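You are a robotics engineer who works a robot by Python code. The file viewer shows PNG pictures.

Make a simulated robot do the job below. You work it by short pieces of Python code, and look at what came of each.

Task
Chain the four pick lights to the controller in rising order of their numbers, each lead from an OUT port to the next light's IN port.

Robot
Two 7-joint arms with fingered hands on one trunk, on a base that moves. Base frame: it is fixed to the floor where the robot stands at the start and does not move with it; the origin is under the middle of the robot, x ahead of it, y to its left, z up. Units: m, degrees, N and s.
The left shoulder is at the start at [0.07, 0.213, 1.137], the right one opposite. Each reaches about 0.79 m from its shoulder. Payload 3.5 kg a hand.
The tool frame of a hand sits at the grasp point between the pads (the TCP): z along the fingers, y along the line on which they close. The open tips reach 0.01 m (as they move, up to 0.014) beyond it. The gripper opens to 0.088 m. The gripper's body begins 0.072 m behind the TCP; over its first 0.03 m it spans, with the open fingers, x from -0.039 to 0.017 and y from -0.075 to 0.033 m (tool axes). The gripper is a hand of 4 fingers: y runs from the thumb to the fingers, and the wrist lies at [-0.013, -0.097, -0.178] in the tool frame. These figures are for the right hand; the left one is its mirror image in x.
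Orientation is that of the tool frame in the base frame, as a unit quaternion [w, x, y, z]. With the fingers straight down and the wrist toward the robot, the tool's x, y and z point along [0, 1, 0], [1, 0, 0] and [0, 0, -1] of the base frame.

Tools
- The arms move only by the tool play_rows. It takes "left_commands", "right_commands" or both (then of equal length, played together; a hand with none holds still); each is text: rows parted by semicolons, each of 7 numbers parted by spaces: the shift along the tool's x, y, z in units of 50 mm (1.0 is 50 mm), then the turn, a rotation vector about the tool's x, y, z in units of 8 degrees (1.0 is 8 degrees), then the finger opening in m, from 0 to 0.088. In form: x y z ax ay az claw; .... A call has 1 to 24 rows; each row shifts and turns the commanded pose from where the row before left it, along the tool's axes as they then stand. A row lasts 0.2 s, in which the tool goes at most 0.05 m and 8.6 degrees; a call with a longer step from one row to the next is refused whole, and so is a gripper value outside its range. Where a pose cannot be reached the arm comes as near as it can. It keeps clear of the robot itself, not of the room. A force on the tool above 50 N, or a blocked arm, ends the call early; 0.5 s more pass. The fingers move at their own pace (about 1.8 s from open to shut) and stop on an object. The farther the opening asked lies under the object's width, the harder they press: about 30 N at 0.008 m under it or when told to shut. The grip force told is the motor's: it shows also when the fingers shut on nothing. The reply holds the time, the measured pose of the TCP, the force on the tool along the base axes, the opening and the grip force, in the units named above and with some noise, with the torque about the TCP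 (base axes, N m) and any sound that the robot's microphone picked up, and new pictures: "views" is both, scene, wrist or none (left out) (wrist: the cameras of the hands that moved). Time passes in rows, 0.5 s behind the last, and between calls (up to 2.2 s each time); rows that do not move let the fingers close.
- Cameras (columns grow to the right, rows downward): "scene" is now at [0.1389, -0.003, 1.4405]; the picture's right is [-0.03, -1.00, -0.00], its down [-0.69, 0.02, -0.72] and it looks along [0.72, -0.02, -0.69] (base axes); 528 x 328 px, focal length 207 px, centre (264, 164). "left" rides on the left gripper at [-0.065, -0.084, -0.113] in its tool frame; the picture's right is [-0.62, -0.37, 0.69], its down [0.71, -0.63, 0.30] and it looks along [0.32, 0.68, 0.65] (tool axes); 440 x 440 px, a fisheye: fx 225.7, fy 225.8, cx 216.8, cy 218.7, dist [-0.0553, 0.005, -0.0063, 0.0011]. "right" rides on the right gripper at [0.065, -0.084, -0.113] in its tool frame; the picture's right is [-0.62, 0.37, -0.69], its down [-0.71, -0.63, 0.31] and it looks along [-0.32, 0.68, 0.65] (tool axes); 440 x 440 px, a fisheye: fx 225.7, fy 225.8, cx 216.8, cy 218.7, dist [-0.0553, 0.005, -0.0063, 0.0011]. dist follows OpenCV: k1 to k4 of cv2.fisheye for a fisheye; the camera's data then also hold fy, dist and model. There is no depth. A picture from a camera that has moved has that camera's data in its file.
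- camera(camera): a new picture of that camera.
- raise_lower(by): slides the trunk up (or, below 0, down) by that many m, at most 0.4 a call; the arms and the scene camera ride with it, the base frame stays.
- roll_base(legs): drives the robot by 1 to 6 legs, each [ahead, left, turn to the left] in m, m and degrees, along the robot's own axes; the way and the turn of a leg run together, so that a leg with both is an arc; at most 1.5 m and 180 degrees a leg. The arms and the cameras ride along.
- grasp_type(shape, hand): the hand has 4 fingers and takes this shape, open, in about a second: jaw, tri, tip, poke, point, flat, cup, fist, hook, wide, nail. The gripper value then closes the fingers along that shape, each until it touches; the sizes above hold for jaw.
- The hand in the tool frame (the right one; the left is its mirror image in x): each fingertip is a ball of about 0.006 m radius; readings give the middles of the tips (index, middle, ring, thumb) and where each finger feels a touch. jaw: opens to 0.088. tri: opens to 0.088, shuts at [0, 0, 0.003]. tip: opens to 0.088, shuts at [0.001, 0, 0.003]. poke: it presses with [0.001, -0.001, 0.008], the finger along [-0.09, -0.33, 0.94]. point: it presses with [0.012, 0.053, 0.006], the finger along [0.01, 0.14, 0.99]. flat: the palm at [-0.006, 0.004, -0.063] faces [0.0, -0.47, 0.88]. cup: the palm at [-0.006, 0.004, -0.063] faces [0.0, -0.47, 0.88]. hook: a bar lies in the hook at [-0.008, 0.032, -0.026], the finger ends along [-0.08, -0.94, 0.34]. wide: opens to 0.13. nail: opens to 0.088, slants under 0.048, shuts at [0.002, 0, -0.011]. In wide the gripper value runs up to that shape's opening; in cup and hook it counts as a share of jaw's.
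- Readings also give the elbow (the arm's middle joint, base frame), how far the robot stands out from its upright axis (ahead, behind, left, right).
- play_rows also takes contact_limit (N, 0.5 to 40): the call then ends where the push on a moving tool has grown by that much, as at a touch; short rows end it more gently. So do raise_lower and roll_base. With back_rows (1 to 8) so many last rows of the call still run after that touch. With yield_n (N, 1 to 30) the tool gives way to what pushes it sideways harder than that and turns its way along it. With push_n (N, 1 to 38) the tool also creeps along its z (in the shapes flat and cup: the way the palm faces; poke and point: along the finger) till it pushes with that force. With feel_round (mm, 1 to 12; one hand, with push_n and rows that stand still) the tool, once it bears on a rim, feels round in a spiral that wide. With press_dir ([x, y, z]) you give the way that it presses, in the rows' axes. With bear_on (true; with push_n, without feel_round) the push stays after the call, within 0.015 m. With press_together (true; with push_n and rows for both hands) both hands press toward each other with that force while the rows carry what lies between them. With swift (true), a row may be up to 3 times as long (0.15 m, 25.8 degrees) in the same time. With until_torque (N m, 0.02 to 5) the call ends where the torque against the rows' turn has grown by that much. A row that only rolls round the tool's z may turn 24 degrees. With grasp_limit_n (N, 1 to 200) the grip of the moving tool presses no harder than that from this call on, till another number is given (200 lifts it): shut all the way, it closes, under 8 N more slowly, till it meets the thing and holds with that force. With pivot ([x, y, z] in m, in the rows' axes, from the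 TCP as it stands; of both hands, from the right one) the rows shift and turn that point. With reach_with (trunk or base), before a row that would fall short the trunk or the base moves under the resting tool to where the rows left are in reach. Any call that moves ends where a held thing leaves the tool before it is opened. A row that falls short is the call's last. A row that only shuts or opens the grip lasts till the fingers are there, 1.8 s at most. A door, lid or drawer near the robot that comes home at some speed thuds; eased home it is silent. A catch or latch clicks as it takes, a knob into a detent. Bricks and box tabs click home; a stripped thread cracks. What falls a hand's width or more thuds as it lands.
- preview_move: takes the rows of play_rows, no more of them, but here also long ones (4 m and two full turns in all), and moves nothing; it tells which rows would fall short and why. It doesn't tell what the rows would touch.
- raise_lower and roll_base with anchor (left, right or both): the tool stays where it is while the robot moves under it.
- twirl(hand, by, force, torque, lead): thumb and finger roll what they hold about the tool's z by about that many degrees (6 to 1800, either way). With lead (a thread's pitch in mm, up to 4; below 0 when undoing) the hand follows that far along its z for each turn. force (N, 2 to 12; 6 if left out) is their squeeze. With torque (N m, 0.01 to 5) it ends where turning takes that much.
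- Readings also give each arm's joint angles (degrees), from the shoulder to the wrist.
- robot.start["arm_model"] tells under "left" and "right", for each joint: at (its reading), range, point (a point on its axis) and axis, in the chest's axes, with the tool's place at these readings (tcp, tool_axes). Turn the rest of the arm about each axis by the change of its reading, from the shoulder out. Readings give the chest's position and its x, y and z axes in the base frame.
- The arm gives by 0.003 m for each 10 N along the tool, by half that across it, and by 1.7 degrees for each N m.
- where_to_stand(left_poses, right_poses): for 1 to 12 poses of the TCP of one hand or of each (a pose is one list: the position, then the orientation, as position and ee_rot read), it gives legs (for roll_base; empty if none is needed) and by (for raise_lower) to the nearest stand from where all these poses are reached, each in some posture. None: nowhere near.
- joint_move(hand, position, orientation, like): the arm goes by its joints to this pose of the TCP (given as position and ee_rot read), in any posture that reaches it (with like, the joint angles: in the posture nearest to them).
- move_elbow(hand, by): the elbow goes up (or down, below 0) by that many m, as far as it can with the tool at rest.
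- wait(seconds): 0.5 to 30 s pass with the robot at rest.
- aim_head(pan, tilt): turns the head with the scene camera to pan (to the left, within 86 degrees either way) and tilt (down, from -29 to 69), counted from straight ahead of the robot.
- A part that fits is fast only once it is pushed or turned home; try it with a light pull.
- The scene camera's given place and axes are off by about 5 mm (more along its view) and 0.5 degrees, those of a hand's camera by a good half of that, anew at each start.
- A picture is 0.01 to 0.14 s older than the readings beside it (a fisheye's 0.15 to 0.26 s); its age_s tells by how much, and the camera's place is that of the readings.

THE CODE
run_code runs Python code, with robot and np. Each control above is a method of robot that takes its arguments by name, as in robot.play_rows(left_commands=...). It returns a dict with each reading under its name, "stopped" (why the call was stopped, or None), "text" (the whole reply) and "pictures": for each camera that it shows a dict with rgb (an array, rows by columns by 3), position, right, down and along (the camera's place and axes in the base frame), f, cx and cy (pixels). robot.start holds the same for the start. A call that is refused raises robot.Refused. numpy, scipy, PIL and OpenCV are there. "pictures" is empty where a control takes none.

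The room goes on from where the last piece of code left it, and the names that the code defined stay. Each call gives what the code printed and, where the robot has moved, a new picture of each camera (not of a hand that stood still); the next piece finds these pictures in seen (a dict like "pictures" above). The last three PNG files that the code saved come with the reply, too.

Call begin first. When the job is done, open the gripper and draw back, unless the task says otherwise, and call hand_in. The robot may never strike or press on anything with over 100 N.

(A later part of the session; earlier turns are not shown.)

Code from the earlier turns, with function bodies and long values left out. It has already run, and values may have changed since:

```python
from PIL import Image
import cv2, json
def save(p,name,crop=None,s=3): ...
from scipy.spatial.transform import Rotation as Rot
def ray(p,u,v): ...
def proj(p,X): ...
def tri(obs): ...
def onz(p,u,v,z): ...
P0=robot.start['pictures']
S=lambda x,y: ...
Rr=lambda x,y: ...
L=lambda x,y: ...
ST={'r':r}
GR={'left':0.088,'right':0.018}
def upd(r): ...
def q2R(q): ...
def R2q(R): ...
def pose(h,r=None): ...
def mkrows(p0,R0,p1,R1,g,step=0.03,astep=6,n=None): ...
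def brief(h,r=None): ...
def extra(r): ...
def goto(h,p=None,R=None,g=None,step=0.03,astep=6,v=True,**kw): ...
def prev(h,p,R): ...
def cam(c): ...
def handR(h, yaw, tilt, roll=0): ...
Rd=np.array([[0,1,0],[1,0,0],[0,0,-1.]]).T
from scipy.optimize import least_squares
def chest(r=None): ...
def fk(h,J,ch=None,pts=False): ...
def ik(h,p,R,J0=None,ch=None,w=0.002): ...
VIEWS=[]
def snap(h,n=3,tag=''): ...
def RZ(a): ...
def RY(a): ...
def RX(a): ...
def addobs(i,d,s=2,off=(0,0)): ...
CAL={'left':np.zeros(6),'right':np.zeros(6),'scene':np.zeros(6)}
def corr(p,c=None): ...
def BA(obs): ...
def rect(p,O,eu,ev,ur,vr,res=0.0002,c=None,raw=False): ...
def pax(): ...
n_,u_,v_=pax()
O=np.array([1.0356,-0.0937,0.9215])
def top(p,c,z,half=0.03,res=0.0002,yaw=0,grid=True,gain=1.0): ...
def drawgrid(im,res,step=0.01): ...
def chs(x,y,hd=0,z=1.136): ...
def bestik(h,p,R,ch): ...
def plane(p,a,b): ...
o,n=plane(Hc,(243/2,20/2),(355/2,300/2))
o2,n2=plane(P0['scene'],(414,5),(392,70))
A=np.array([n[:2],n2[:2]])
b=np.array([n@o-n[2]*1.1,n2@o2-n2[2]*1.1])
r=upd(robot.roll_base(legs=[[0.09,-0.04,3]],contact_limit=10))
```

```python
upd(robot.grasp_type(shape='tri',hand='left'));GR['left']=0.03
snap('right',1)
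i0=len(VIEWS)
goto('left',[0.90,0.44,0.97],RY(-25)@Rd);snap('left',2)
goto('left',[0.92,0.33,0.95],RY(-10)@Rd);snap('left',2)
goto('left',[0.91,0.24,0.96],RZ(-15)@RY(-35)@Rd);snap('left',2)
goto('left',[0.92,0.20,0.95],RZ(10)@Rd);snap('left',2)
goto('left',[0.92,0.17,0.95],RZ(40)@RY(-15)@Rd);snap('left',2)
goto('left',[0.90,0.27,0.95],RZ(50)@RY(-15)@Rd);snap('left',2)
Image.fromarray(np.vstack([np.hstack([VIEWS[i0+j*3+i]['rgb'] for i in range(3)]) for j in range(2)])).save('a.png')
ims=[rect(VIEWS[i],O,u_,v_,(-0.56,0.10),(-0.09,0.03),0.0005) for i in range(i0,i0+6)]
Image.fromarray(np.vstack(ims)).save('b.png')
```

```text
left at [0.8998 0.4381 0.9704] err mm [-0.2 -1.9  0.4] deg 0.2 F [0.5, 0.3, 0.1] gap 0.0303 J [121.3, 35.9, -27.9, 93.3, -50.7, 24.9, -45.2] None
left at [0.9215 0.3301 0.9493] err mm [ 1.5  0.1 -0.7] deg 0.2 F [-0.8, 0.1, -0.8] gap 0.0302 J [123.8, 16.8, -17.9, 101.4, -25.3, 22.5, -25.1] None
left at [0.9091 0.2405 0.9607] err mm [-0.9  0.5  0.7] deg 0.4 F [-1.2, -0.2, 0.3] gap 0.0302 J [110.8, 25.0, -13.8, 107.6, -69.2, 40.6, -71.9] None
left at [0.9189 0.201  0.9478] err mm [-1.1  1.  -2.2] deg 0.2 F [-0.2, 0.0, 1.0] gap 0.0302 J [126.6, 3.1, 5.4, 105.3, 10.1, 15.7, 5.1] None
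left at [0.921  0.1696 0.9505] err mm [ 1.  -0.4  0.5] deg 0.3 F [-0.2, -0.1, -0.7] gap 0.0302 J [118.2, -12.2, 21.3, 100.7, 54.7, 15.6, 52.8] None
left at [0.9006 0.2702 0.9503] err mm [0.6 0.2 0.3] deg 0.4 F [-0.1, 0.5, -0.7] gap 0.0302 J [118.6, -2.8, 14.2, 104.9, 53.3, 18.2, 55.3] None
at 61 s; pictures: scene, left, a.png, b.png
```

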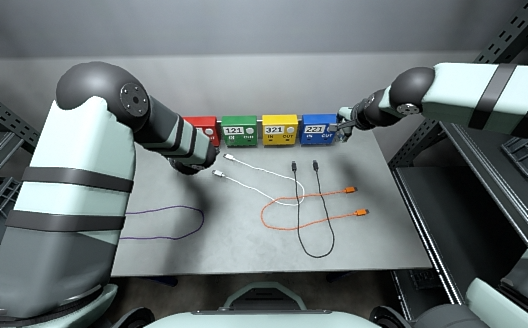

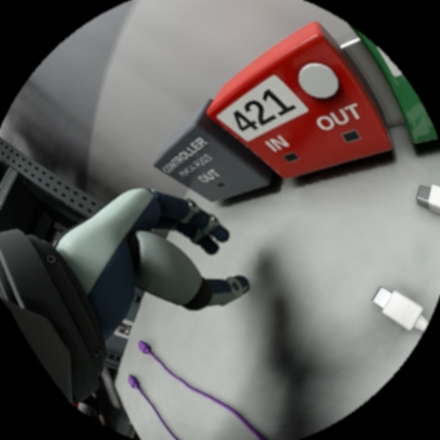

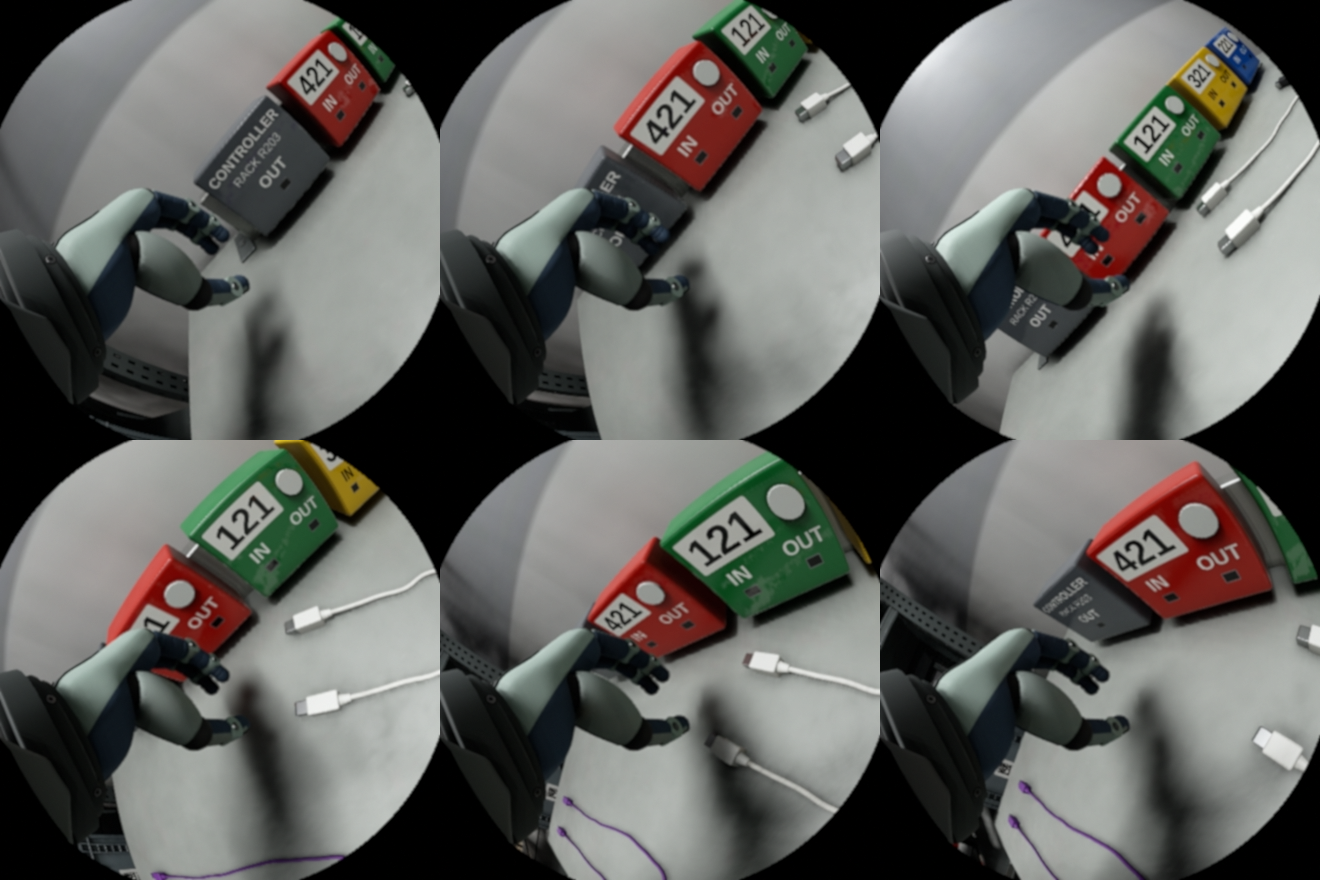

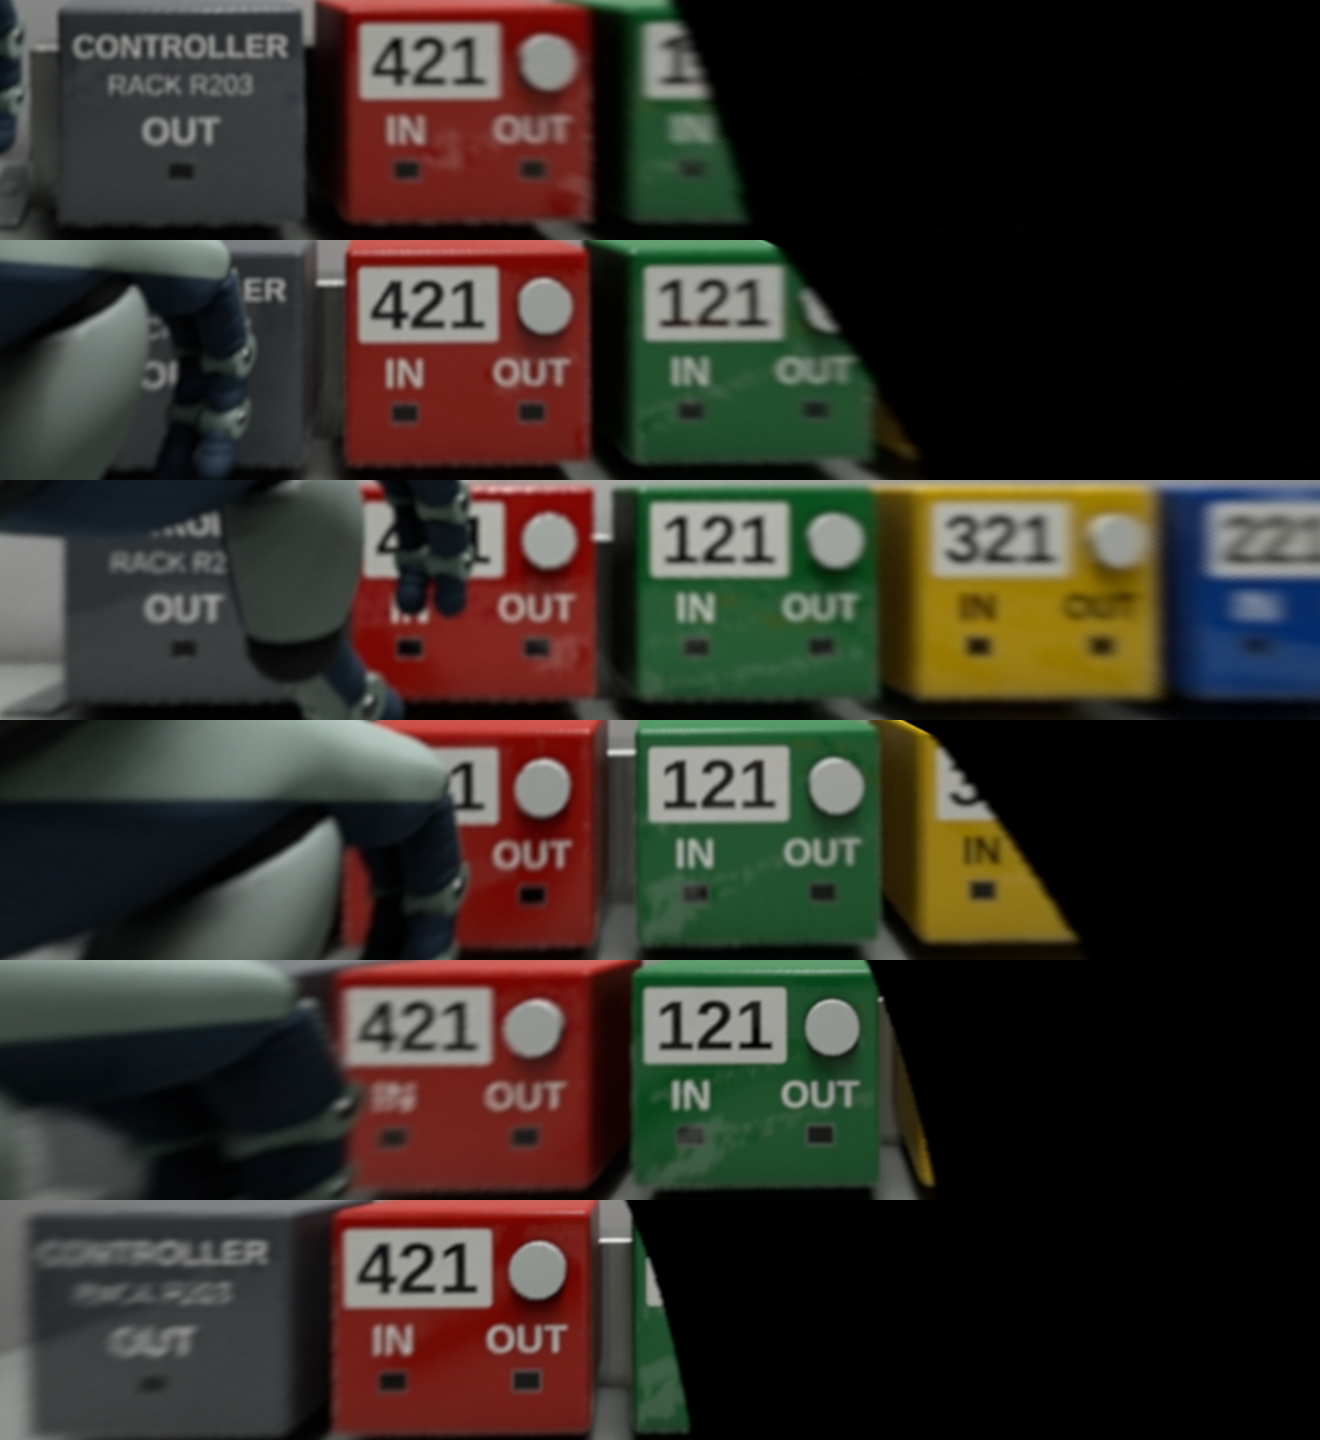

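```python
PANEL=np.array([1.0356,-0.0937,0.9215,3.3, 0.145,0.064,-0.467,-0.086,-0.016,-0.0736,-0.036])
def feats(PN):
    pit,sp,cu,l0,l1,v0,v1=PN[4:]
    F={'C':(cu,0)}
    for n,k in dict(R=-2,G=-1,Y=0,B=1).items():
        o=k*pit
        F[n+'out']=(o,0);F[n+'in']=(o-sp,0)
        F[n+'TL']=(o+l0,v0);F[n+'TR']=(o+l1,v0);F[n+'BL']=(o+l0,v1);F[n+'BR']=(o+l1,v1)
    return F
def paxes(PN=None):
    PN=PANEL if PN is None else PN
    a=np.radians(PN[3]);return np.array([np.cos(a),np.sin(a),0]),np.array([np.sin(a),-np.cos(a),0]),np.array([0,0,-1.])
def fpos(k,PN=None):
    PN=PANEL if PN is None else PN
    n,u,v=paxes(PN);a,b=feats(PN)[k];return PN[:3]+a*u+b*v
RES=0.0002
def templ(k):
    if k[1:] in('TL','TR','BL','BR'):
        N=40;t=np.zeros((N,N),np.float32)
        t[(slice(N//2,N) if k[1]=='T' else slice(0,N//2)),(slice(N//2,N) if k[2]=='L' else slice(0,N//2))]=1
    else:
        t=np.ones((85,105),np.float32);t[20:65,20:85]=0
    return cv2.GaussianBlur(t,(0,0),3)
HM={}
m=np.zeros((440,440),np.uint8)
cv2.fillPoly(m,[np.array([(0,220),(60,222),(100,190),(140,178),(205,195),(240,230),(235,262),(262,275),(258,305),(195,320),(135,300),(110,330),(100,440),(0,440)])],1)
HM['left']=m;HM['right']=np.roll(m[:,::-1],-6,1)
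def detect(p,search=0.006,keys=None,thr=0.8,maxd=0.33):
    n,u,v=paxes();out={}
    q=corr(p)
    for k in keys or feats(PANEL):
        X=fpos(k);uv=proj(q,X);d=X-q['position']
        if np.hypot(*(uv-[q['cx'],q['cy']]))>225 or uv.min()<8 or uv.max()>432 or np.linalg.norm(d)>maxd or d@n/np.linalg.norm(d)<0.35: continue
        if HM[p['h']][int(uv[1]),int(uv[0])]: continue
        t=templ(k);hu=t.shape[1]*RES/2+search;hv=t.shape[0]*RES/2+search
        im=rect(p,X,u,v,(-hu+RES/2,hu),(-hv+RES/2,hv),RES).astype(np.float32)
        g=im.min(2) if t.shape[0]==40 else im.max(2)
        s=cv2.matchTemplate(g,t,cv2.TM_CCOEFF_NORMED)
        j,i=np.unravel_index(s.argmax(),s.shape)
        if s.max()<thr or i in(0,s.shape[1]-1) or j in (0,s.shape[0]-1): continue
        du=i*RES-search;dv=j*RES-search
        out[k]=(proj(q,X+du*u+dv*v),du,dv,s.max())
    return out
def fitall(idx,search,prior=(0.0004,0.002)):
    global PANEL
    obs=[(i,k,o[0]) for i in idx for k,o in detect(VIEWS[i],search).items()]
    def f(x):
        c={'right':x[:6],'left':x[6:12]};PN=x[12:23];nv=x[23:].reshape(-1,6)
        cv={i:corr(VIEWS[i],c[VIEWS[i]['h']]+nv[a]) for a,i in enumerate(idx)}
        F={k:fpos(k,PN) for k in feats(PN)}
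        res=[(proj(cv[i],F[k])-uv)/0.3 for i,k,uv in obs]
        return np.r_[np.ravel(res),x[:3]/0.004,x[3:6]/0.006,x[6:9]/0.004,x[9:12]/0.006,(nv[:,:3]/prior[0]).ravel(),(nv[:,3:]/prior[1]).ravel()]
    s=least_squares(f,np.r_[CAL['right'],CAL['left'],PANEL,np.zeros(6*len(idx))],x_scale=0.001,loss='soft_l1',f_scale=2,max_nfev=30)
    CAL['right']=s.x[:6];CAL['left']=s.x[6:12];PANEL=s.x[12:23]
    print(len(obs),'med px',np.median(np.abs(s.fun[:2*len(obs)]))*.3)
    print(CAL['right'].round(4),CAL['left'].round(4),PANEL.round(4))
    sd=np.sqrt(np.diag(np.linalg.pinv(s.jac.T@s.jac)));print('sd',sd[:23].round(4))
    return (s.x[23:].reshape(-1,6)*1000).round(1)
idx=list(range(len(VIEWS)))
fitall(idx,0.007);print(fitall(idx,0.003))
```

```text
89 med px 0.08825158913214182
[ 0.0005  0.0034  0.0018  0.0012  0.0007 -0.0045] [ 0.0028 -0.0023 -0.0055 -0.0028  0.0006  0.0008] [ 1.0354 -0.0948  0.9264  3.9612  0.145   0.064  -0.4667 -0.0872 -0.0166
 -0.0734 -0.0356]
sd [1.000e-03 9.000e-04 8.000e-04 2.400e-03 2.000e-03 1.700e-03 1.100e-03
 8.000e-04 7.000e-04 2.700e-03 2.400e-03 1.600e-03 6.000e-04 7.000e-04
 9.000e-04 1.106e-01 3.000e-04 2.000e-04 1.000e-03 2.000e-04 1.000e-04
 2.000e-04 1.000e-04]
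105 med px 0.09348520087557688
[ 0.0005  0.003   0.0017  0.0017  0.0013 -0.0044] [ 0.0026 -0.002  -0.0057 -0.0014 -0.0006  0.0002] [ 1.0357 -0.0945  0.9268  4.006   0.1449  0.064  -0.4666 -0.0872 -0.0166
 -0.0734 -0.0356]
sd [1.000e-03 9.000e-04 7.000e-04 2.300e-03 2.000e-03 1.700e-03 1.000e-03
 7.000e-04 7.000e-04 2.100e-03 1.800e-03 1.500e-03 6.000e-04 7.000e-04
 9.000e-04 1.055e-01 3.000e-04 2.000e-04 9.000e-04 2.000e-04 1.000e-04
 2.000e-04 1.000e-04]
[[ 0.  -0.   0.1 -0.   0.4  0.7]
 [ 0.2 -0.3  0.1  1.4  1.7  0.3]
 [-0.   0.4  0.2 -3.5  1.1 -1.3]
 [-0.   0.   0.1  0.1 -2.  -0.2]
 [-0.1 -0.1 -0.5  1.5 -1.2  0. ]
 [ 0.1  0.1  0.  -1.1  0.   0.3]
 [ 0.1 -0.  -0.5  1.7  0.1  0.9]
 [ 0.   0.1  0.  -0.5  0.3 -0.5]
 [ 0.  -0.1  0.8 -0.3 -0.9  1.1]
 [-0.2  0.2 -0.3 -1.  -0.2 -1.7]
 [ 0.  -0.3  0.1  1.2  0.6 -0.1]]
at 61 s; pictures: none, as the robot has not moved
```

```python
def mf(h,t=0.6):
    r=upd(robot.wait(seconds=t));return np.array(r[h+'_mean force'])
def tips(h):
    p,R=pose(h);return p+np.array(ST['r'][h+'_fingertips'])@R.T
goto('left',[0.88,0.27,0.905],handR('left',-40,0))
print(mf('left'))
r=goto('left',[0.88,0.27,0.875],step=0.002,contact_limit=2)
print(mf('left'),pose('left')[0],tips('left').round(4));print(ST['r']['text'])
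goto('left',[0.88,0.27,0.93])
rows=[]
for c,yaw in [((0.980,0.133),62),((0.903,0.161),62)]:
  for z in [0.893]:
    rows.append(np.hstack([top(VIEWS[i],c,z,yaw=yaw) for i in range(i0+1,i0+5)]))
Image.fromarray(np.vstack(rows)).save('a.png')
```

```text
left at [0.8798 0.2691 0.9042] err mm [-0.2 -0.9 -0.8] deg 0.4 F [0.8, -0.4, 0.7] gap 0.0302 J [117.2, 6.1, 13.5, 102.9, 40.7, 13.0, 43.6] None
[-0.28 -0.08 -0.19]
   | left_touch: [-, -, -, [-0.0038, -0.026, 0.0101]]
   | stopped in row 9 (left hand): the force on the tool changed by as much as was asked; the commanded pose now lies on the row's line, as far along as the tool got
left at [0.8809 0.2683 0.889 ] err mm [ 0.9 -1.7 14. ] deg 0.0 F [0.7, -0.5, 0.5] gap 0.0306 J [114.5, 5.7, 13.3, 101.2, 40.4, 14.0, 44.0] stopped in row 9 (left hand): the force on the tool changed by as much as was asked; the commanded pose now lies on the row's line, as far along as the tool got
[ 0.19 -0.25  1.48] [0.8797 0.2689 0.8907] [[0.8985 0.2805 0.888 ]
 [0.8876 0.2899 0.888 ]
 [0.8599 0.2782 0.9381]
 [0.8669 0.2525 0.8872]]
clock: 65.9
left_position: [0.8797, 0.2689, 0.8907]
left_ee_rot: [0.001, 0.34, 0.94, 0.002]
left_ft_force: [0.9, 0.0, 1.6]
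left_mean force: [0.19, -0.25, 1.48]
left_ft_torque: [-0.05, 0.06, 0.02]
left_finger_gap: 0.0282
left_grasp_force: 0.0
left_shape: tri
left_fingertips: [[-0.007, 0.0209, 0.0028], [0.0074, 0.0212, 0.0028], [0.0211, -0.0053, -0.0474], [-0.0006, -0.0208, 0.0034]]
left_touch: [-, -, -, [-0.0025, -0.025, 0.0099]]
left_joint angles: [114.6, 5.8, 13.3, 101.2, 40.3, 13.9, 43.9]
left_elbow: [0.7068, 0.2165, 1.334]
right_position: [0.9234, -0.2252, 1.0811]
right_ee_rot: [-0.001, 0.686, 0.727, 0.002]
right_ft_force: [-0.5, 0.4, -1.1]
right_mean force: [0.14, 0.04, 0.24]
right_ft_torque: [-0.02, -0.02, 0.02]
right_finger_gap: 0.0174
right_grasp_force: 0.0
right_shape: nail
right_fingertips: [[0.0018, 0.0148, -0.0102], [-0.0062, -0.0027, -0.0398], [-0.0208, -0.0066, -0.0453], [0.0011, -0.0161, -0.0105]]
right_joint angles: [135.8, 39.4, 43.3, 111.5, 48.8, 7.7, -23.6]
right_elbow: [0.6432, -0.404, 1.3968]
trunk travel left (down, up): [-0.8, 0.04]
robot x, y, heading: [0.3735, -0.0397, 3.2]
stands out: [0.59, 0.265, 0.325, 0.462]
chest position: [0.3768, -0.0382, 1.2368]
chest axes: [[0.9985, 0.0552, -0.0033], [-0.0552, 0.9985, 0.0007], [0.0033, -0.0005, 1.0]]
head pan, tilt: [-0.1, 54.9]
left at [0.8811 0.2703 0.9293] err mm [ 1.1  0.3 -0.7] deg 0.2 F [-1.0, 0.1, 0.3] gap 0.0307 J [121.6, 6.7, 13.7, 105.2, 41.1, 11.1, 42.7] None
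at 67 s; pictures: scene, left, a.png
```

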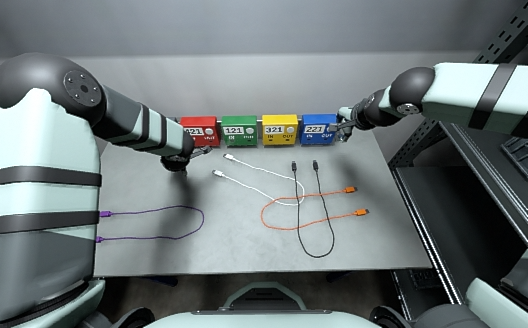

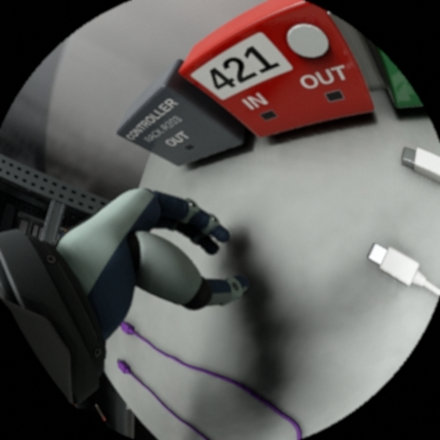

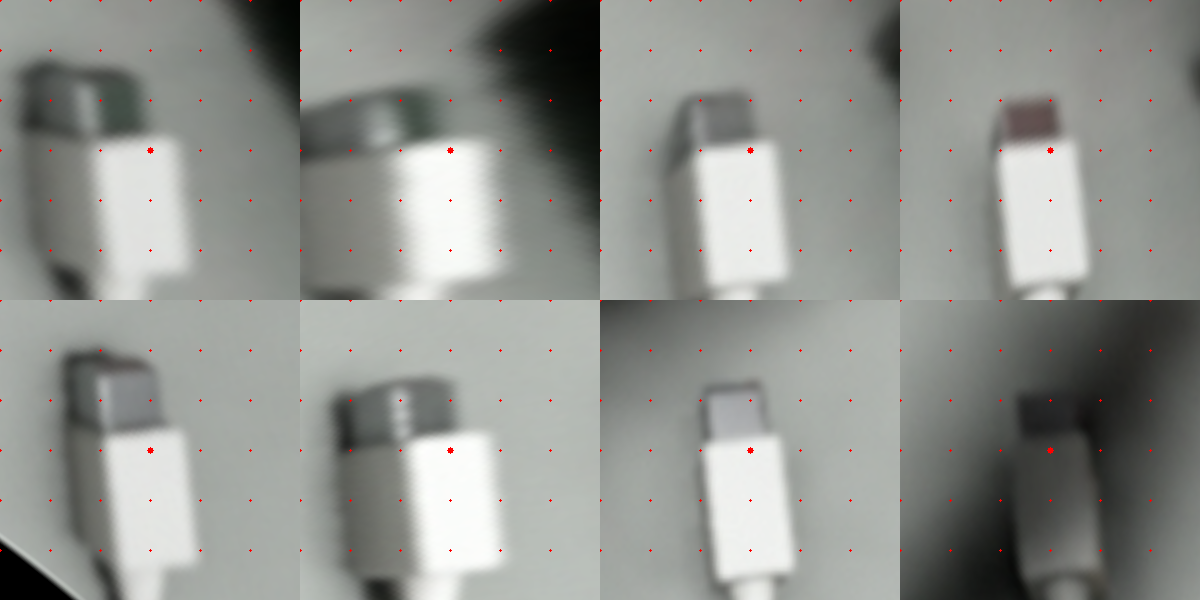

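```python
A=[];B=[];Q=[];D=[]
for i in range(8):
    r=upd(robot.wait(seconds=0.5));c=robot.camera(camera='left')['pictures']['left']
    A.append(r['left_position']);B.append(c['position']);Q.append(r['left_ee_rot']);D.append(c['along'])
print(np.c_[A,B].round(4));print(np.c_[Q,D].round(4));print(np.std(A,0),np.std(B,0))
p,R=pose('left');print(R.T@(np.mean(B,0)-np.mean(A,0)), R.T@c['right'],R.T@c['down'],R.T@c['along'])
```

```text
[[0.8812 0.2705 0.929  0.8763 0.1631 1.0438]
 [0.8815 0.2705 0.9289 0.8767 0.1631 1.0437]
 [0.8815 0.2705 0.9289 0.8767 0.1631 1.0437]
 [0.8815 0.2705 0.9289 0.8766 0.1631 1.0437]
 [0.8815 0.2705 0.9289 0.8766 0.1631 1.0437]
 [0.8815 0.2705 0.9289 0.8766 0.1631 1.0437]
 [0.8815 0.2705 0.9289 0.8766 0.1631 1.0437]
 [0.8815 0.2705 0.9289 0.8766 0.1631 1.0437]]
[[ 0.002   0.341   0.94    0.002   0.192   0.7352 -0.6501]
 [ 0.002   0.341   0.94    0.002   0.192   0.7352 -0.6501]
 [ 0.002   0.341   0.94    0.002   0.192   0.7352 -0.6501]
 [ 0.002   0.341   0.94    0.002   0.192   0.7352 -0.6501]
 [ 0.002   0.341   0.94    0.002   0.192   0.7352 -0.6502]
 [ 0.002   0.341   0.94    0.002   0.192   0.7352 -0.6501]
 [ 0.002   0.341   0.94    0.002   0.192   0.7352 -0.6501]
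 [ 0.002   0.341   0.94    0.002   0.1919  0.7352 -0.6501]]
[9.92156742e-05 0.00000000e+00 3.30718914e-05] [1.16592238e-04 0.00000000e+00 3.30718914e-05]
[-0.06539449 -0.08495648 -0.1150805 ] [-0.61844533 -0.36817836  0.69420631] [ 0.71516423 -0.62986407  0.30306334] [0.32567317 0.68389945 0.65283474]
at 71 s; pictures: scene
```

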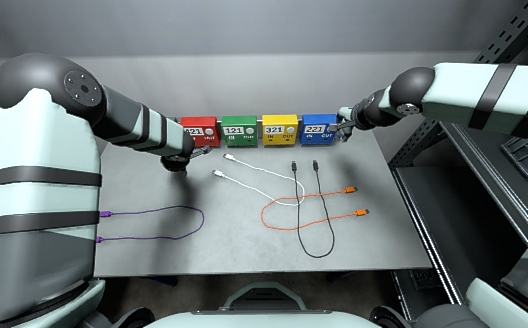

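```python
for v in VIEWS:
    p,R=v['tcp'];print(v['h'],(R.T@(v['position']-p)*1000).round(1),(R.T@v['along']).round(4),(R.T@v['right']).round(4))
```

```text
right [  66.7  -84.  -113. ] [-0.3266  0.6826  0.6538] [-0.6204  0.3671 -0.6931]
right [  65.8  -85.3 -112.3] [-0.3257  0.6834  0.6533] [-0.6194  0.3678 -0.6936]
right [  66.5  -82.4 -114.2] [-0.3231  0.6842  0.6538] [-0.6195  0.3694 -0.6928]
right [  65.6  -83.9 -113.6] [-0.3265  0.6832  0.6532] [-0.6211  0.3659 -0.693 ]
right [  65.9  -83.6 -113.3] [-0.3258  0.6837  0.653 ] [-0.6191  0.3678 -0.6939]
left [ -65.7  -81.5 -112.2] [0.3237 0.6823 0.6554] [-0.62   -0.3702  0.6918]
left [ -65.3  -83.7 -114.1] [0.3262 0.6826 0.654 ] [-0.6193 -0.3683  0.6934]
left [ -65.2  -83.4 -113.5] [0.3243 0.6822 0.6552] [-0.6199 -0.3699  0.692 ]
left [ -66.6  -84.  -115. ] [0.3246 0.6837 0.6536] [-0.6186 -0.3694  0.6936]
left [ -67.8  -84.9 -112.5] [0.3217 0.6848 0.6538] [-0.6208 -0.3688  0.6918]
left [ -66.5  -85.6 -113.4] [0.3223 0.6848 0.6535] [-0.6212 -0.368   0.6919]
at 71 s; pictures: none, as the robot has not moved
```

```python
sv=(dict(CAL),PANEL.copy())
fitall(idx,0.003,prior=(0.00001,0.00001))
for i in idx:
    d=detect(VIEWS[i],0.003)
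    if d: print(i,len(d),(np.mean([[o[1],o[2]] for o in d.values()],0)*1000).round(2),(np.std([[o[1],o[2]] for o in d.values()],0)*1000).round(2))
```

```text
105 med px 0.2929679812704933
[ 0.0001  0.0058  0.0024  0.0038 -0.0001 -0.0025] [ 0.0034 -0.0013 -0.0055 -0.0024  0.0019  0.0025] [ 1.0349 -0.0956  0.9249  3.866   0.1454  0.0642 -0.4675 -0.0873 -0.0165
 -0.0737 -0.0358]
sd [0.0005 0.0005 0.0003 0.0013 0.0012 0.001  0.0005 0.0004 0.0003 0.0013
 0.0012 0.0008 0.0002 0.0003 0.0005 0.0362 0.0001 0.0002 0.0004 0.0001
 0.0001 0.0001 0.0001]
0 9 [-0.16 -0.04] [0.18 0.08]
1 11 [0.11 0.82] [0.18 0.18]
2 12 [-0.83 -0.85] [0.4  0.23]
3 11 [0.36 0.02] [0.43 0.2 ]
4 7 [0.66 0.03] [0.65 0.42]
5 7 [ 0.71 -0.03] [0.37 0.13]
6 11 [-0.73  0.24] [0.45 0.11]
7 10 [-0.16 -0.18] [0.32 0.35]
8 11 [ 0.29 -0.24] [0.51 0.24]
9 9 [ 0.31 -0.16] [0.53 0.13]
10 7 [-0.43  0.49] [0.69 0.26]
at 71 s; pictures: none, as the robot has not moved
```

```python
CAL.update(sv[0]);PANEL=sv[1]
CT={}
for h in ['left','right']:
    vs=[v for v in VIEWS if v['h']==h]
    t=np.mean([v['tcp'][1].T@(v['position']-v['tcp'][0]) for v in vs],0)
    Rm=Rot.from_matrix([v['tcp'][1].T@np.array([v['right'],v['down'],v['along']]).T for v in vs]).mean().as_matrix()
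    CT[h]=(t,Rm)
def toolpose(p):
    t,Rm=CT[p['h']];R=Rot.from_matrix(np.array([p['right'],p['down'],p['along']]).T@Rm.T).as_matrix()
    return np.array(p['position'])-R@t,R
def intool(p):
    q=dict(p);t,Rm=CT[p['h']];q['position']=t;q['right'],q['down'],q['along']=Rm.T;return q
p=snap('left',2)
im=rect(intool(p),[-0.007,0,-0.04],[0,1,0],[0,0,1],(-0.08,0.08),(-0.07,0.07),0.0002)
im=(255*(im/255.)**0.6).astype(np.uint8)
Image.fromarray(drawgrid(im,0.0002)).save('a.png')
goto('right',[0.80,0.0,0.96],RZ(50)@RY(-20)@Rd)
p=snap('right',2);save(p,'b.png',None,2)
```

```text
right at [8.025e-01 9.000e-04 9.576e-01] err mm [ 2.5  0.9 -2.4] deg 0.4 F [-0.1, -0.7, 0.0] gap 0.0174 J [101.8, 29.0, 45.2, 126.1, -5.1, 41.8, -76.9] None
at 75 s; pictures: scene, right, a.png, b.png
```

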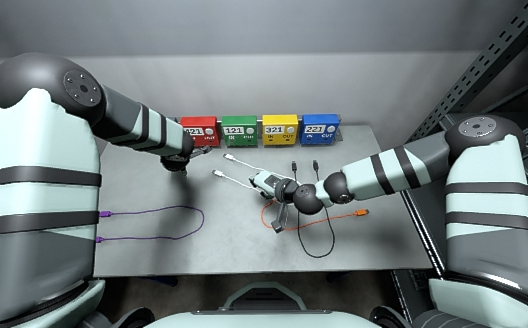

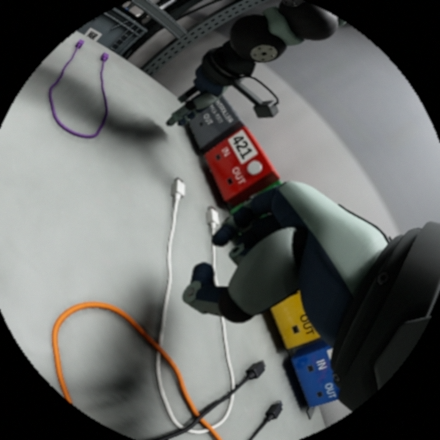

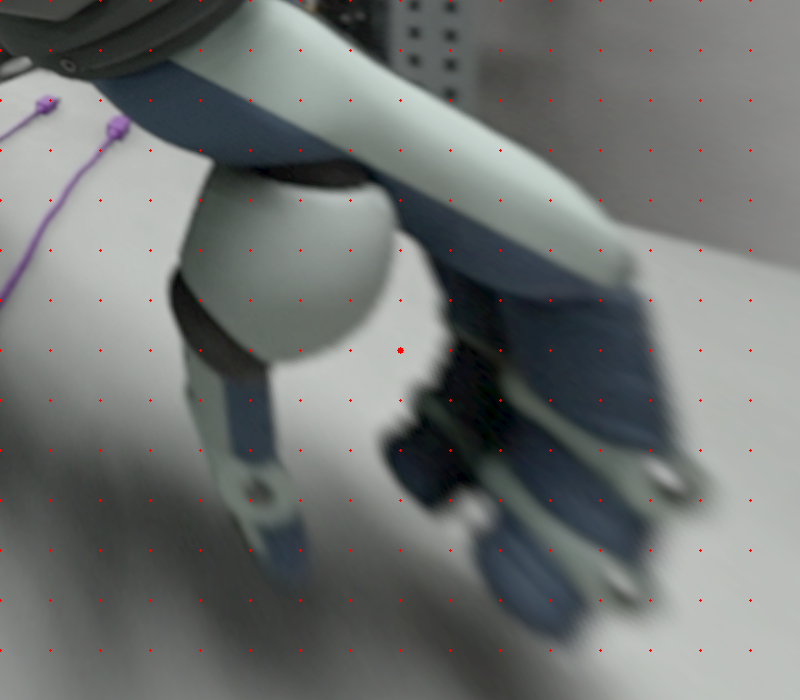

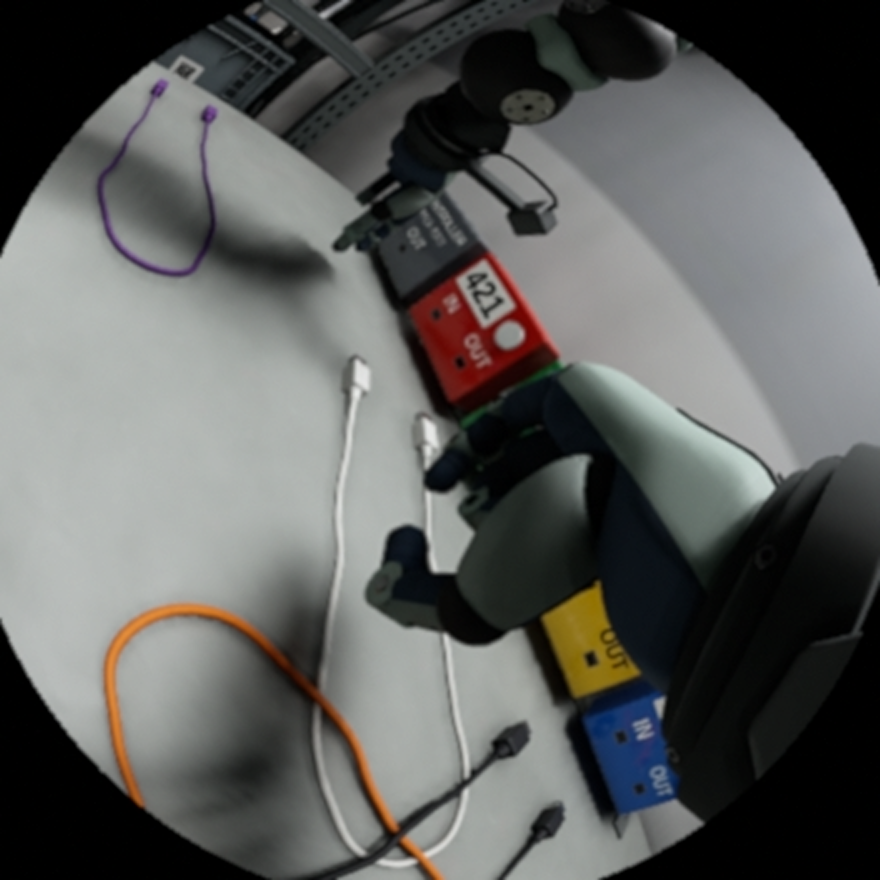

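```python
n_,u_,v_=paxes()
def tc(c,yaw,right,back):
    a=np.radians(yaw);return np.array(c)+right*np.array([np.sin(a),-np.cos(a)])-back*np.array([np.cos(a),np.sin(a)])
w1=tc((0.980,0.133),62,-0.0014,0.0122);w2=tc((0.903,0.161),62,-0.0003,0.0112);print(w1,w2)
for k in ['C','Rin','Gin','Gout','Yin','Yout','Bin','Bout']: print(k,fpos(k).round(4))
for st in [(0.36,0.2,15,1.236),(0.36,0.2,25,1.236),(0.37,0.24,4,1.236)]:
    ch=chs(*st);print(st)
    print(' w1',bestik('right',[*w1,0.892],handR('right',68,15),ch))
    print(' w2',bestik('right',[*w2,0.892],handR('right',68,15),ch))
    for k in ['Gin','Gout','Yout','Bout']:
        print(' ',k,bestik('right',fpos(k)-0.014*n_,handR('right',4,15),ch))
```

```text
[0.97303632 0.1228853 ] [0.89747703 0.15125183]
C [1.0031 0.371  0.9268]
Rin [1.011  0.2584 0.9268]
Gin [1.0211 0.1139 0.9268]
Gout [1.0256 0.05   0.9268]
Yin [ 1.0312 -0.0307  0.9268]
Yout [ 1.0357 -0.0945  0.9268]
Bin [ 1.0413 -0.1752  0.9268]
Bout [ 1.0458 -0.239   0.9268]
(0.36, 0.2, 15, 1.236)
 w1 (array([105.,  29.,  37.,  96.,  39.,  30.,  16.]), np.float64(0.0), np.float64(0.0), np.float64(45.0))
 w2 (array([109.,  19.,  33., 111.,  46.,  37.,  38.]), np.float64(0.0), np.float64(0.0), np.float64(33.0))
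  Gin (array([101., -11.,  10.,  56.,  59., -31.,  80.]), np.float64(0.0), np.float64(0.0), np.float64(12.0))
  Gout (array([105.,  -2.,  11.,  65.,  55., -23.,  80.]), np.float64(0.0), np.float64(0.0), np.float64(21.0))
  Yout (array([109.,  14.,   2.,  72.,  44., -14.,  73.]), np.float64(0.0), np.float64(0.0), np.float64(37.0))
  Bout (array([105.,  28.,  -7.,  60.,  32., -15.,  61.]), np.float64(0.0), np.float64(0.0), np.float64(51.0))
(0.36, 0.2, 25, 1.236)
 w1 (array([110.,  43.,  30., 105.,  38.,  35.,  17.]), np.float64(0.0), np.float64(0.0), np.float64(39.0))
 w2 (array([114.,  25.,  22., 119.,  43.,  41.,  45.]), np.float64(0.0), np.float64(0.0), np.float64(25.0))
  Gin (array([108.,   1.,   8.,  74.,  54., -25.,  89.]), np.float64(0.0), np.float64(0.0), np.float64(24.0))
  Gout (array([111.,   8.,   4.,  81.,  49., -18.,  88.]), np.float64(0.0), np.float64(0.0), np.float64(31.0))
  Yout (array([115.,  23.,  -9.,  83.,  37.,  -9.,  78.]), np.float64(0.0), np.float64(0.0), np.float64(46.0))
  Bout (array([111.,  35., -25.,  70.,  19., -12.,  70.]), np.float64(0.0), np.float64(0.0), np.float64(58.0))
(0.37, 0.24, 4, 1.236)
 w1 (array([99., 24., 48., 89., 39., 28.,  3.]), np.float64(0.0), np.float64(0.0), np.float64(45.0))
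 w2 (array([104.,  18.,  43., 106.,  45.,  37.,  24.]), np.float64(0.0), np.float64(0.0), np.float64(38.0))
  Gin (array([ 56.,   5., 120.,  53., -41., 106., -90.]), np.float64(0.0), np.float64(0.0), np.float64(9.0))
  Gout (array([100., -10.,  14.,  53.,  59., -24.,  70.]), np.float64(0.0), np.float64(0.0), np.float64(13.0))
  Yout (array([102.,   7.,   9.,  58.,  48., -16.,  62.]), np.float64(0.0), np.float64(0.0), np.float64(30.0))
  Bout (array([ 95.,  18.,  -6.,  41.,  30., -25.,  57.]), np.float64(0.0), np.float64(0.0), np.float64(39.0))
at 75 s; pictures: none, as the robot has not moved
```

```python
def basepose():
    cp,cR=chest();return np.array([cp[0],cp[1],np.degrees(np.arctan2(cR[1,0],cR[0,0]))])
def drive(x,y,hd):
    b=basepose();d=RZ(-b[2])@np.array([x-b[0],y-b[1],0])
    dh=hd-b[2]
    if abs(dh)<0.5: legs=[[float(d[0]),float(d[1]),0]]
    else: legs=[[float(d[0]),float(d[1]),0],[0,0,float(dh)]]
    r=upd(robot.roll_base(legs=legs));extra(r);print('base',basepose().round(3),r['stands out'],r['stopped'])
def body(x,y,z):
    b=basepose();return np.array([b[0],b[1],0])+RZ(b[2])@np.array([x,y,z])
goto('right',body(0.44,-0.2,1.06),RZ(3)@Rd)
goto('left',[0.86,0.25,1.05])
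goto('left',body(0.44,0.16,1.06),RZ(3)@Rd)
upd(robot.grasp_type(shape='tri',hand='right'));GR['right']=0.028
drive(0.36,0.2,22)
r=upd(robot.aim_head(pan=-22,tilt=50))
```

```text
right at [ 0.8246 -0.2144  1.0599] err mm [-1.1 -1.7 -0.1] deg 0.1 F [0.3, 0.2, 0.5] gap 0.0174 J [143.9, 40.5, 39.2, 136.4, 51.9, 17.5, -5.9] None
left at [0.8607 0.2495 1.0515] err mm [ 0.7 -0.5  1.5] deg 0.0 F [0.7, -0.2, 0.3] gap 0.0311 J [143.5, 6.7, 18.1, 116.0, 45.4, -1.8, 41.5] None
left at [0.8044 0.1472 1.059 ] err mm [-1.3  1.2 -1. ] deg 0.4 F [-0.9, -0.3, -0.9] gap 0.0311 J [153.0, 13.8, 23.6, 135.5, 28.0, 15.4, 6.0] None
base [ 0.361  0.205 22.154] [0.505, 0.265, 0.337, 0.467] None
at 86 s; pictures: scene, right, left
```

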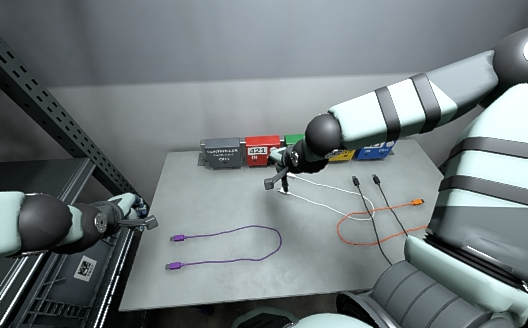

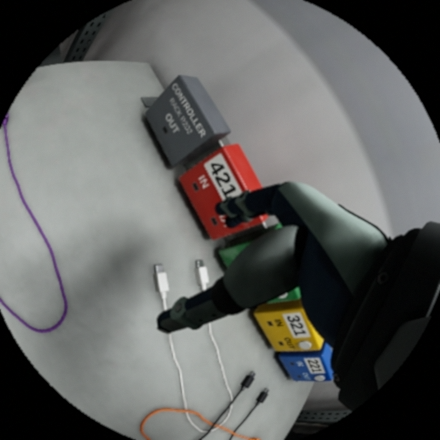

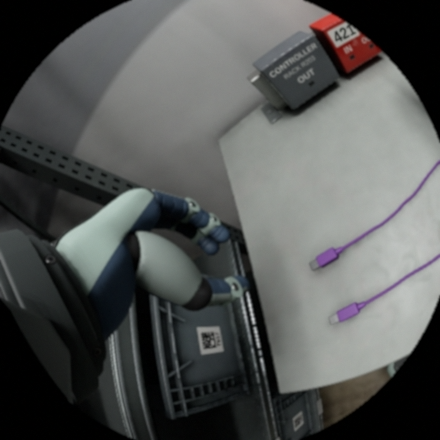

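```python
ZT=0.8807;TILT=12
BL,BW,BH,TL,TW,TH=0.0275,0.0155,0.012,0.012,0.0117,0.008
def dirv(yaw): a=np.radians(yaw);return np.array([np.cos(a),np.sin(a),0])
def plugpts():
    # plug frame: origin at the middle of the body's front shoulder, x along the tongue, y left, z up
    P={}
    for a,x,w,hh in [('b',-BL,BW,BH),('s',0,BW,BH),('r',0,TW,TH),('t',TL,TW,TH)]:
        for b,sy in [('L',1),('R',-1)]:
            for c,sz in [('U',1),('D',-1)]: P[a+b+c]=np.array([x,sy*w/2,sz*hh/2])
    return P
EDG=[(a+x,a+y) for a in 'bsrt' for x,y in [('LU','RU'),('RU','RD'),('RD','LD'),('LD','LU')]]+[(a+x,b+x) for a,b in ['bs','rt'] for x in ['LU','RU','LD','RD']]
def vcam(q,X,half=0.035,N=600,up=(0,0,1)):
    o=np.array(q['position']);d=np.asarray(X)-o;D=np.linalg.norm(d);d=d/D
    rt=np.cross(d,up);rt/=np.linalg.norm(rt);dn=np.cross(d,rt)
    v=dict(position=o,right=rt,down=dn,along=d,f=N/2/half*D,cx=N/2-.5,cy=N/2-.5)
    U,V=np.meshgrid(np.arange(N),np.arange(N))
    P=o+d+((U-v['cx'])/v['f'])[...,None]*rt+((V-v['cy'])/v['f'])[...,None]*dn
    uv=proj(q,P).astype(np.float32)
    v['rgb']=cv2.remap(np.ascontiguousarray(q['rgb']),uv[...,0],uv[...,1],cv2.INTER_CUBIC)
    return v
def gam(im,g): return (255*(im/255.)**g).astype(np.uint8)
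def line(im,v,a,b,col):
    a=proj(v,a);b=proj(v,b);cv2.line(im,tuple((a*16).round().astype(int)),tuple((b*16).round().astype(int)),col,1,cv2.LINE_AA,4)
def wire(v,pp,pR,col=(255,0,0),im=None,g=1):
    im=gam(v['rgb'],g) if im is None else im;P=plugpts()
    for a,b in EDG: line(im,v,pp+pR@P[a],pp+pR@P[b],col)
    return im
def flat(c,yaw): return np.array([c[0],c[1],ZT+BH/2])+dirv(yaw)*BL/2,RZ(yaw)
GB=0.0165
def gpos(c,yaw,z):
    p=flat(c,yaw)[0]-dirv(yaw)*GB;p[2]=z;return p
goto('right',gpos(w2,68.7,0.96),handR('right',68.7,TILT))
goto('right',gpos(w2,68.7,0.92),handR('right',68.7,TILT))
p=snap('right',2);print(toolpose(p)[0],gpos(w2,68.7,0.92))
Image.fromarray(np.hstack([top(p,w2,ZT+BH,yaw=68.7,res=0.0001),top(p,w1,ZT+BH,yaw=68.2,res=0.0001)])).save('a.png')
print({k:(np.array(o[1:3])*1000).round(1) for k,o in detect(p).items()})
```

```text
right at [0.8961 0.1513 0.9571] err mm [-0.4  2.6 -2.9] deg 0.3 F [0.5, 0.4, 0.2] gap 0.0274 J [123.1, 30.8, 32.7, 123.9, 56.9, 32.0, 40.9] None
right at [0.8975 0.147  0.9212] err mm [ 1.  -1.7  1.2] deg 0.3 F [0.5, -0.1, 0.6] gap 0.0274 J [116.3, 30.4, 31.7, 120.6, 53.7, 37.0, 39.5] None
[0.89761128 0.14705777 0.92316088] [0.89647809 0.14868968 0.92      ]
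{'Rout': array([-0.4,  0. ]), 'Rin': array([-0.8,  0.2]), 'RTL': array([-1. , -0.6]), 'RTR': array([-0.6, -0.6]), 'RBL': array([-0.8, -0.2]), 'RBR': array([-0.6, -0.2]), 'Gin': array([ 0.4, -0.2]), 'GTL': array([ 0.2, -0.6]), 'GTR': array([ 0.8, -0.8]), 'GBL': array([ 0.4, -0.4]), 'GBR': array([ 0.6, -0.2]), 'YTL': array([ 0.2, -1. ]), 'YBL': array([ 0.4, -0.8])}
at 90 s; pictures: scene, right, a.png
```

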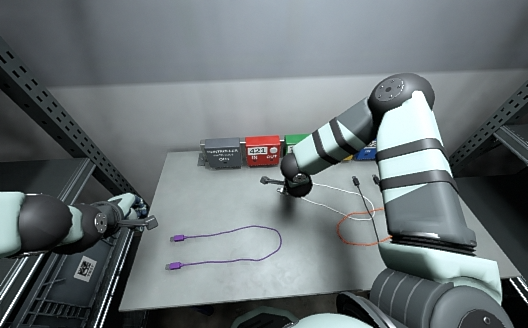

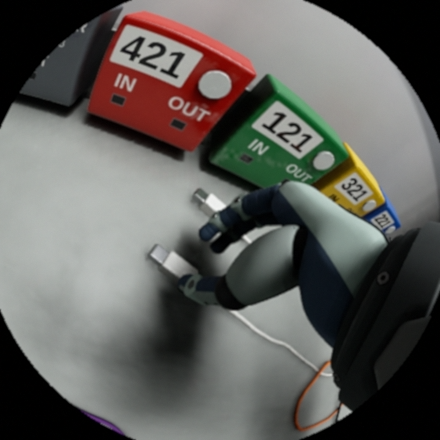

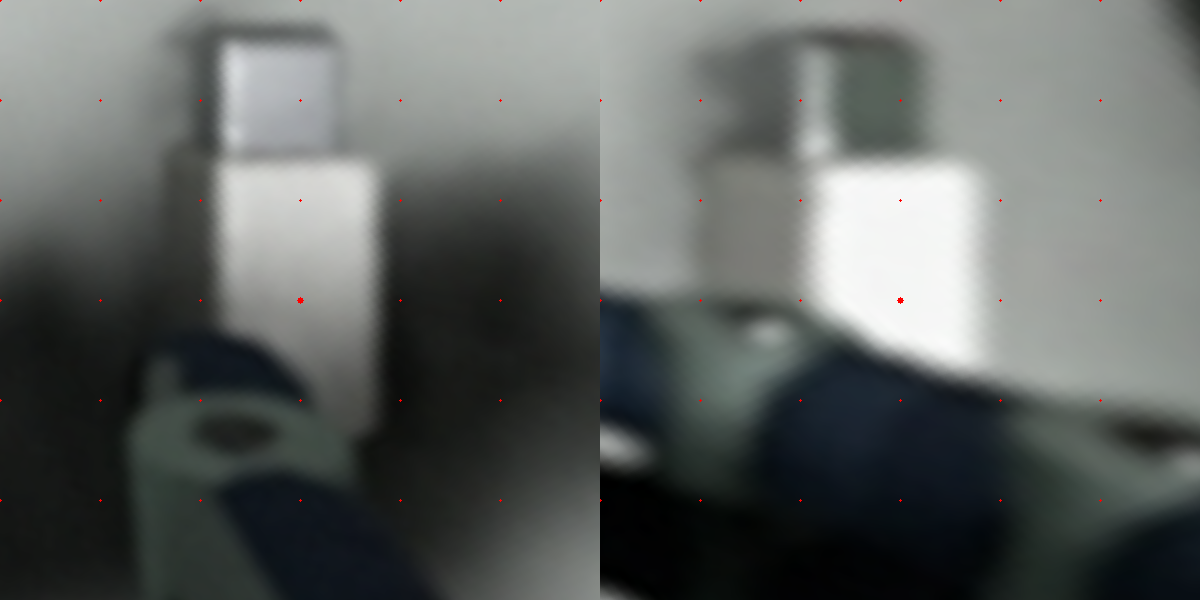

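```python
BL,BW,TW=0.028,0.016,0.012
def est(h):
    c=robot.camera(camera=h)['pictures'][h];c['h']=h
    p,R=toolpose(c);p2,R2=pose(h)
    return 0.7*p+0.3*p2,Rot.from_matrix([R,R2]).mean().as_matrix()
def rel(h,d=(0,0,0),dR=None,g=None,step=0.01,astep=4,hold=0,v=True,**kw):
    p0,R0=pose(h)
    if g is not None: GR[h]=g
    rows=mkrows(p0,R0,p0+np.array(d,float),R0 if dR is None else dR@R0,GR[h],step,astep)+['0 0 0 0 0 0 %.4f'%GR[h]]*hold
    assert len(rows)<=24
    r=upd(robot.play_rows(**{h+'_commands':';'.join(rows)},**kw))
    if v:
        extra(r);print(h,'at',r[h+'_position'],'F',r.get(h+'_mean force',r[h+'_ft_force']),'T',r[h+'_ft_torque'],'gap',r[h+'_finger_gap'],'gf',r[h+'_grasp_force'])
    return r
def fine(h,p,R,**kw):
    upd(robot.wait(seconds=0.5))
    p0,R0=est(h);return rel(h,np.array(p)-p0,R@R0.T,**kw)
Rg=handR('right',68.7,TILT)
fine('right',gpos(w2,68.7,0.897),Rg)
fine('right',gpos(w2,68.7,0.897),Rg)
rel('right',[0,0,-0.009],step=0.001,contact_limit=1.5)
print(mf('right'),est('right')[0])
rel('right',[0,0,0.0006])
r=rel('right',g=0.0,grasp_limit_n=20)
r=rel('right',hold=3);print(r['right_fingertips'])
pa=snap('right',2)
rel('right',[0,0,0.03],step=0.006,hold=3)
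pb=snap('right',2)
def inhand(p,pp=None,pR=None,half=0.03,g=0.8):
    tp,tR=toolpose(p);v=vcam(corr(p),tp+tR@np.array([0.01 if p['h']=='right' else -0.01,0,0.003]),half,up=-tR[:,2])
    return v
def nominal(h,tilt=None):
    R=handR(h,0,TILT if tilt is None else tilt);return R.T@np.array([GB,0,ZT+BH/2-0.892]),R.T
tp,tR=toolpose(pa);pp,pR=flat(w2,68.7);G=(tR.T@(pp-tp),tR.T@pR);print(G[0],nominal('right')[0])
ims=[]
for p in (pa,pb):
    tp,tR=toolpose(p);ims.append(wire(inhand(p),tp+tR@G[0],tR@G[1],g=0.8))
Image.fromarray(np.hstack(ims)).save('a.png')
```

```text
right at [0.8955, 0.1499, 0.8978] F [0.6, 0.0, -0.3] T [-0.04, -0.02, 0.0] gap 0.0274 gf 0.1
right at [0.8981, 0.1498, 0.8962] F [0.3, 0.5, 0.8] T [-0.05, 0.02, 0.01] gap 0.0274 gf 0.1
   | right_touch: [-, [-0.011, 0.0185, 0.0105], -, -]
   | stopped in row 8 (right hand): the force on the tool changed by as much as was asked; the commanded pose now lies on the row's line, as far along as the tool got
right at [0.8986, 0.1487, 0.8911] F [0.1, -1.3, 2.1] T [0.0, -0.02, 0.0] gap 0.0264 gf 0.0
[-0.2  -0.06  2.06] [0.89836476 0.1486736  0.89159258]
   | right_touch: [-, [-0.0113, 0.0182, 0.0101], -, -]
right at [0.8984, 0.1489, 0.8909] F [-0.2, 0.4, 0.6] T [0.0, 0.01, -0.05] gap 0.0272 gf 0.0
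   | right_touch: [[0.0068, 0.0086, 0.0028], [-0.0063, 0.0095, 0.0029], -, [0.0002, -0.0073, 0.0021]]
right at [0.898, 0.1503, 0.8928] F [0.16, -0.43, 0.76] T [0.0, 0.02, 0.02] gap 0.0109 gf 20.0
   | right_touch: [[0.006, 0.0091, 0.0032], [-0.0076, 0.0096, 0.0027], -, [-0.0003, -0.0072, 0.002]]
right at [0.8981, 0.15, 0.8929] F [-0.09, 0.05, -0.15] T [-0.01, 0.01, 0.0] gap 0.011 gf 20.4
[[0.0054, 0.0119, 0.0033], [-0.0074, 0.0122, 0.0032], [-0.0212, -0.0055, -0.0553], [-0.0002, -0.0109, 0.0019]]
   | right_touch: [[0.0058, 0.0083, 0.0028], [-0.0082, 0.0092, 0.0037], -, [-0.001, -0.0071, 0.0027]]
right at [0.8982, 0.1496, 0.9212] F [-0.25, 0.04, -0.4] T [0.01, -0.03, 0.0] gap 0.011 gf 19.5
[ 0.01413355 -0.00157474  0.00781831] [0.0150375  0.         0.00861473]
at 101 s; pictures: scene, right, a.png
```

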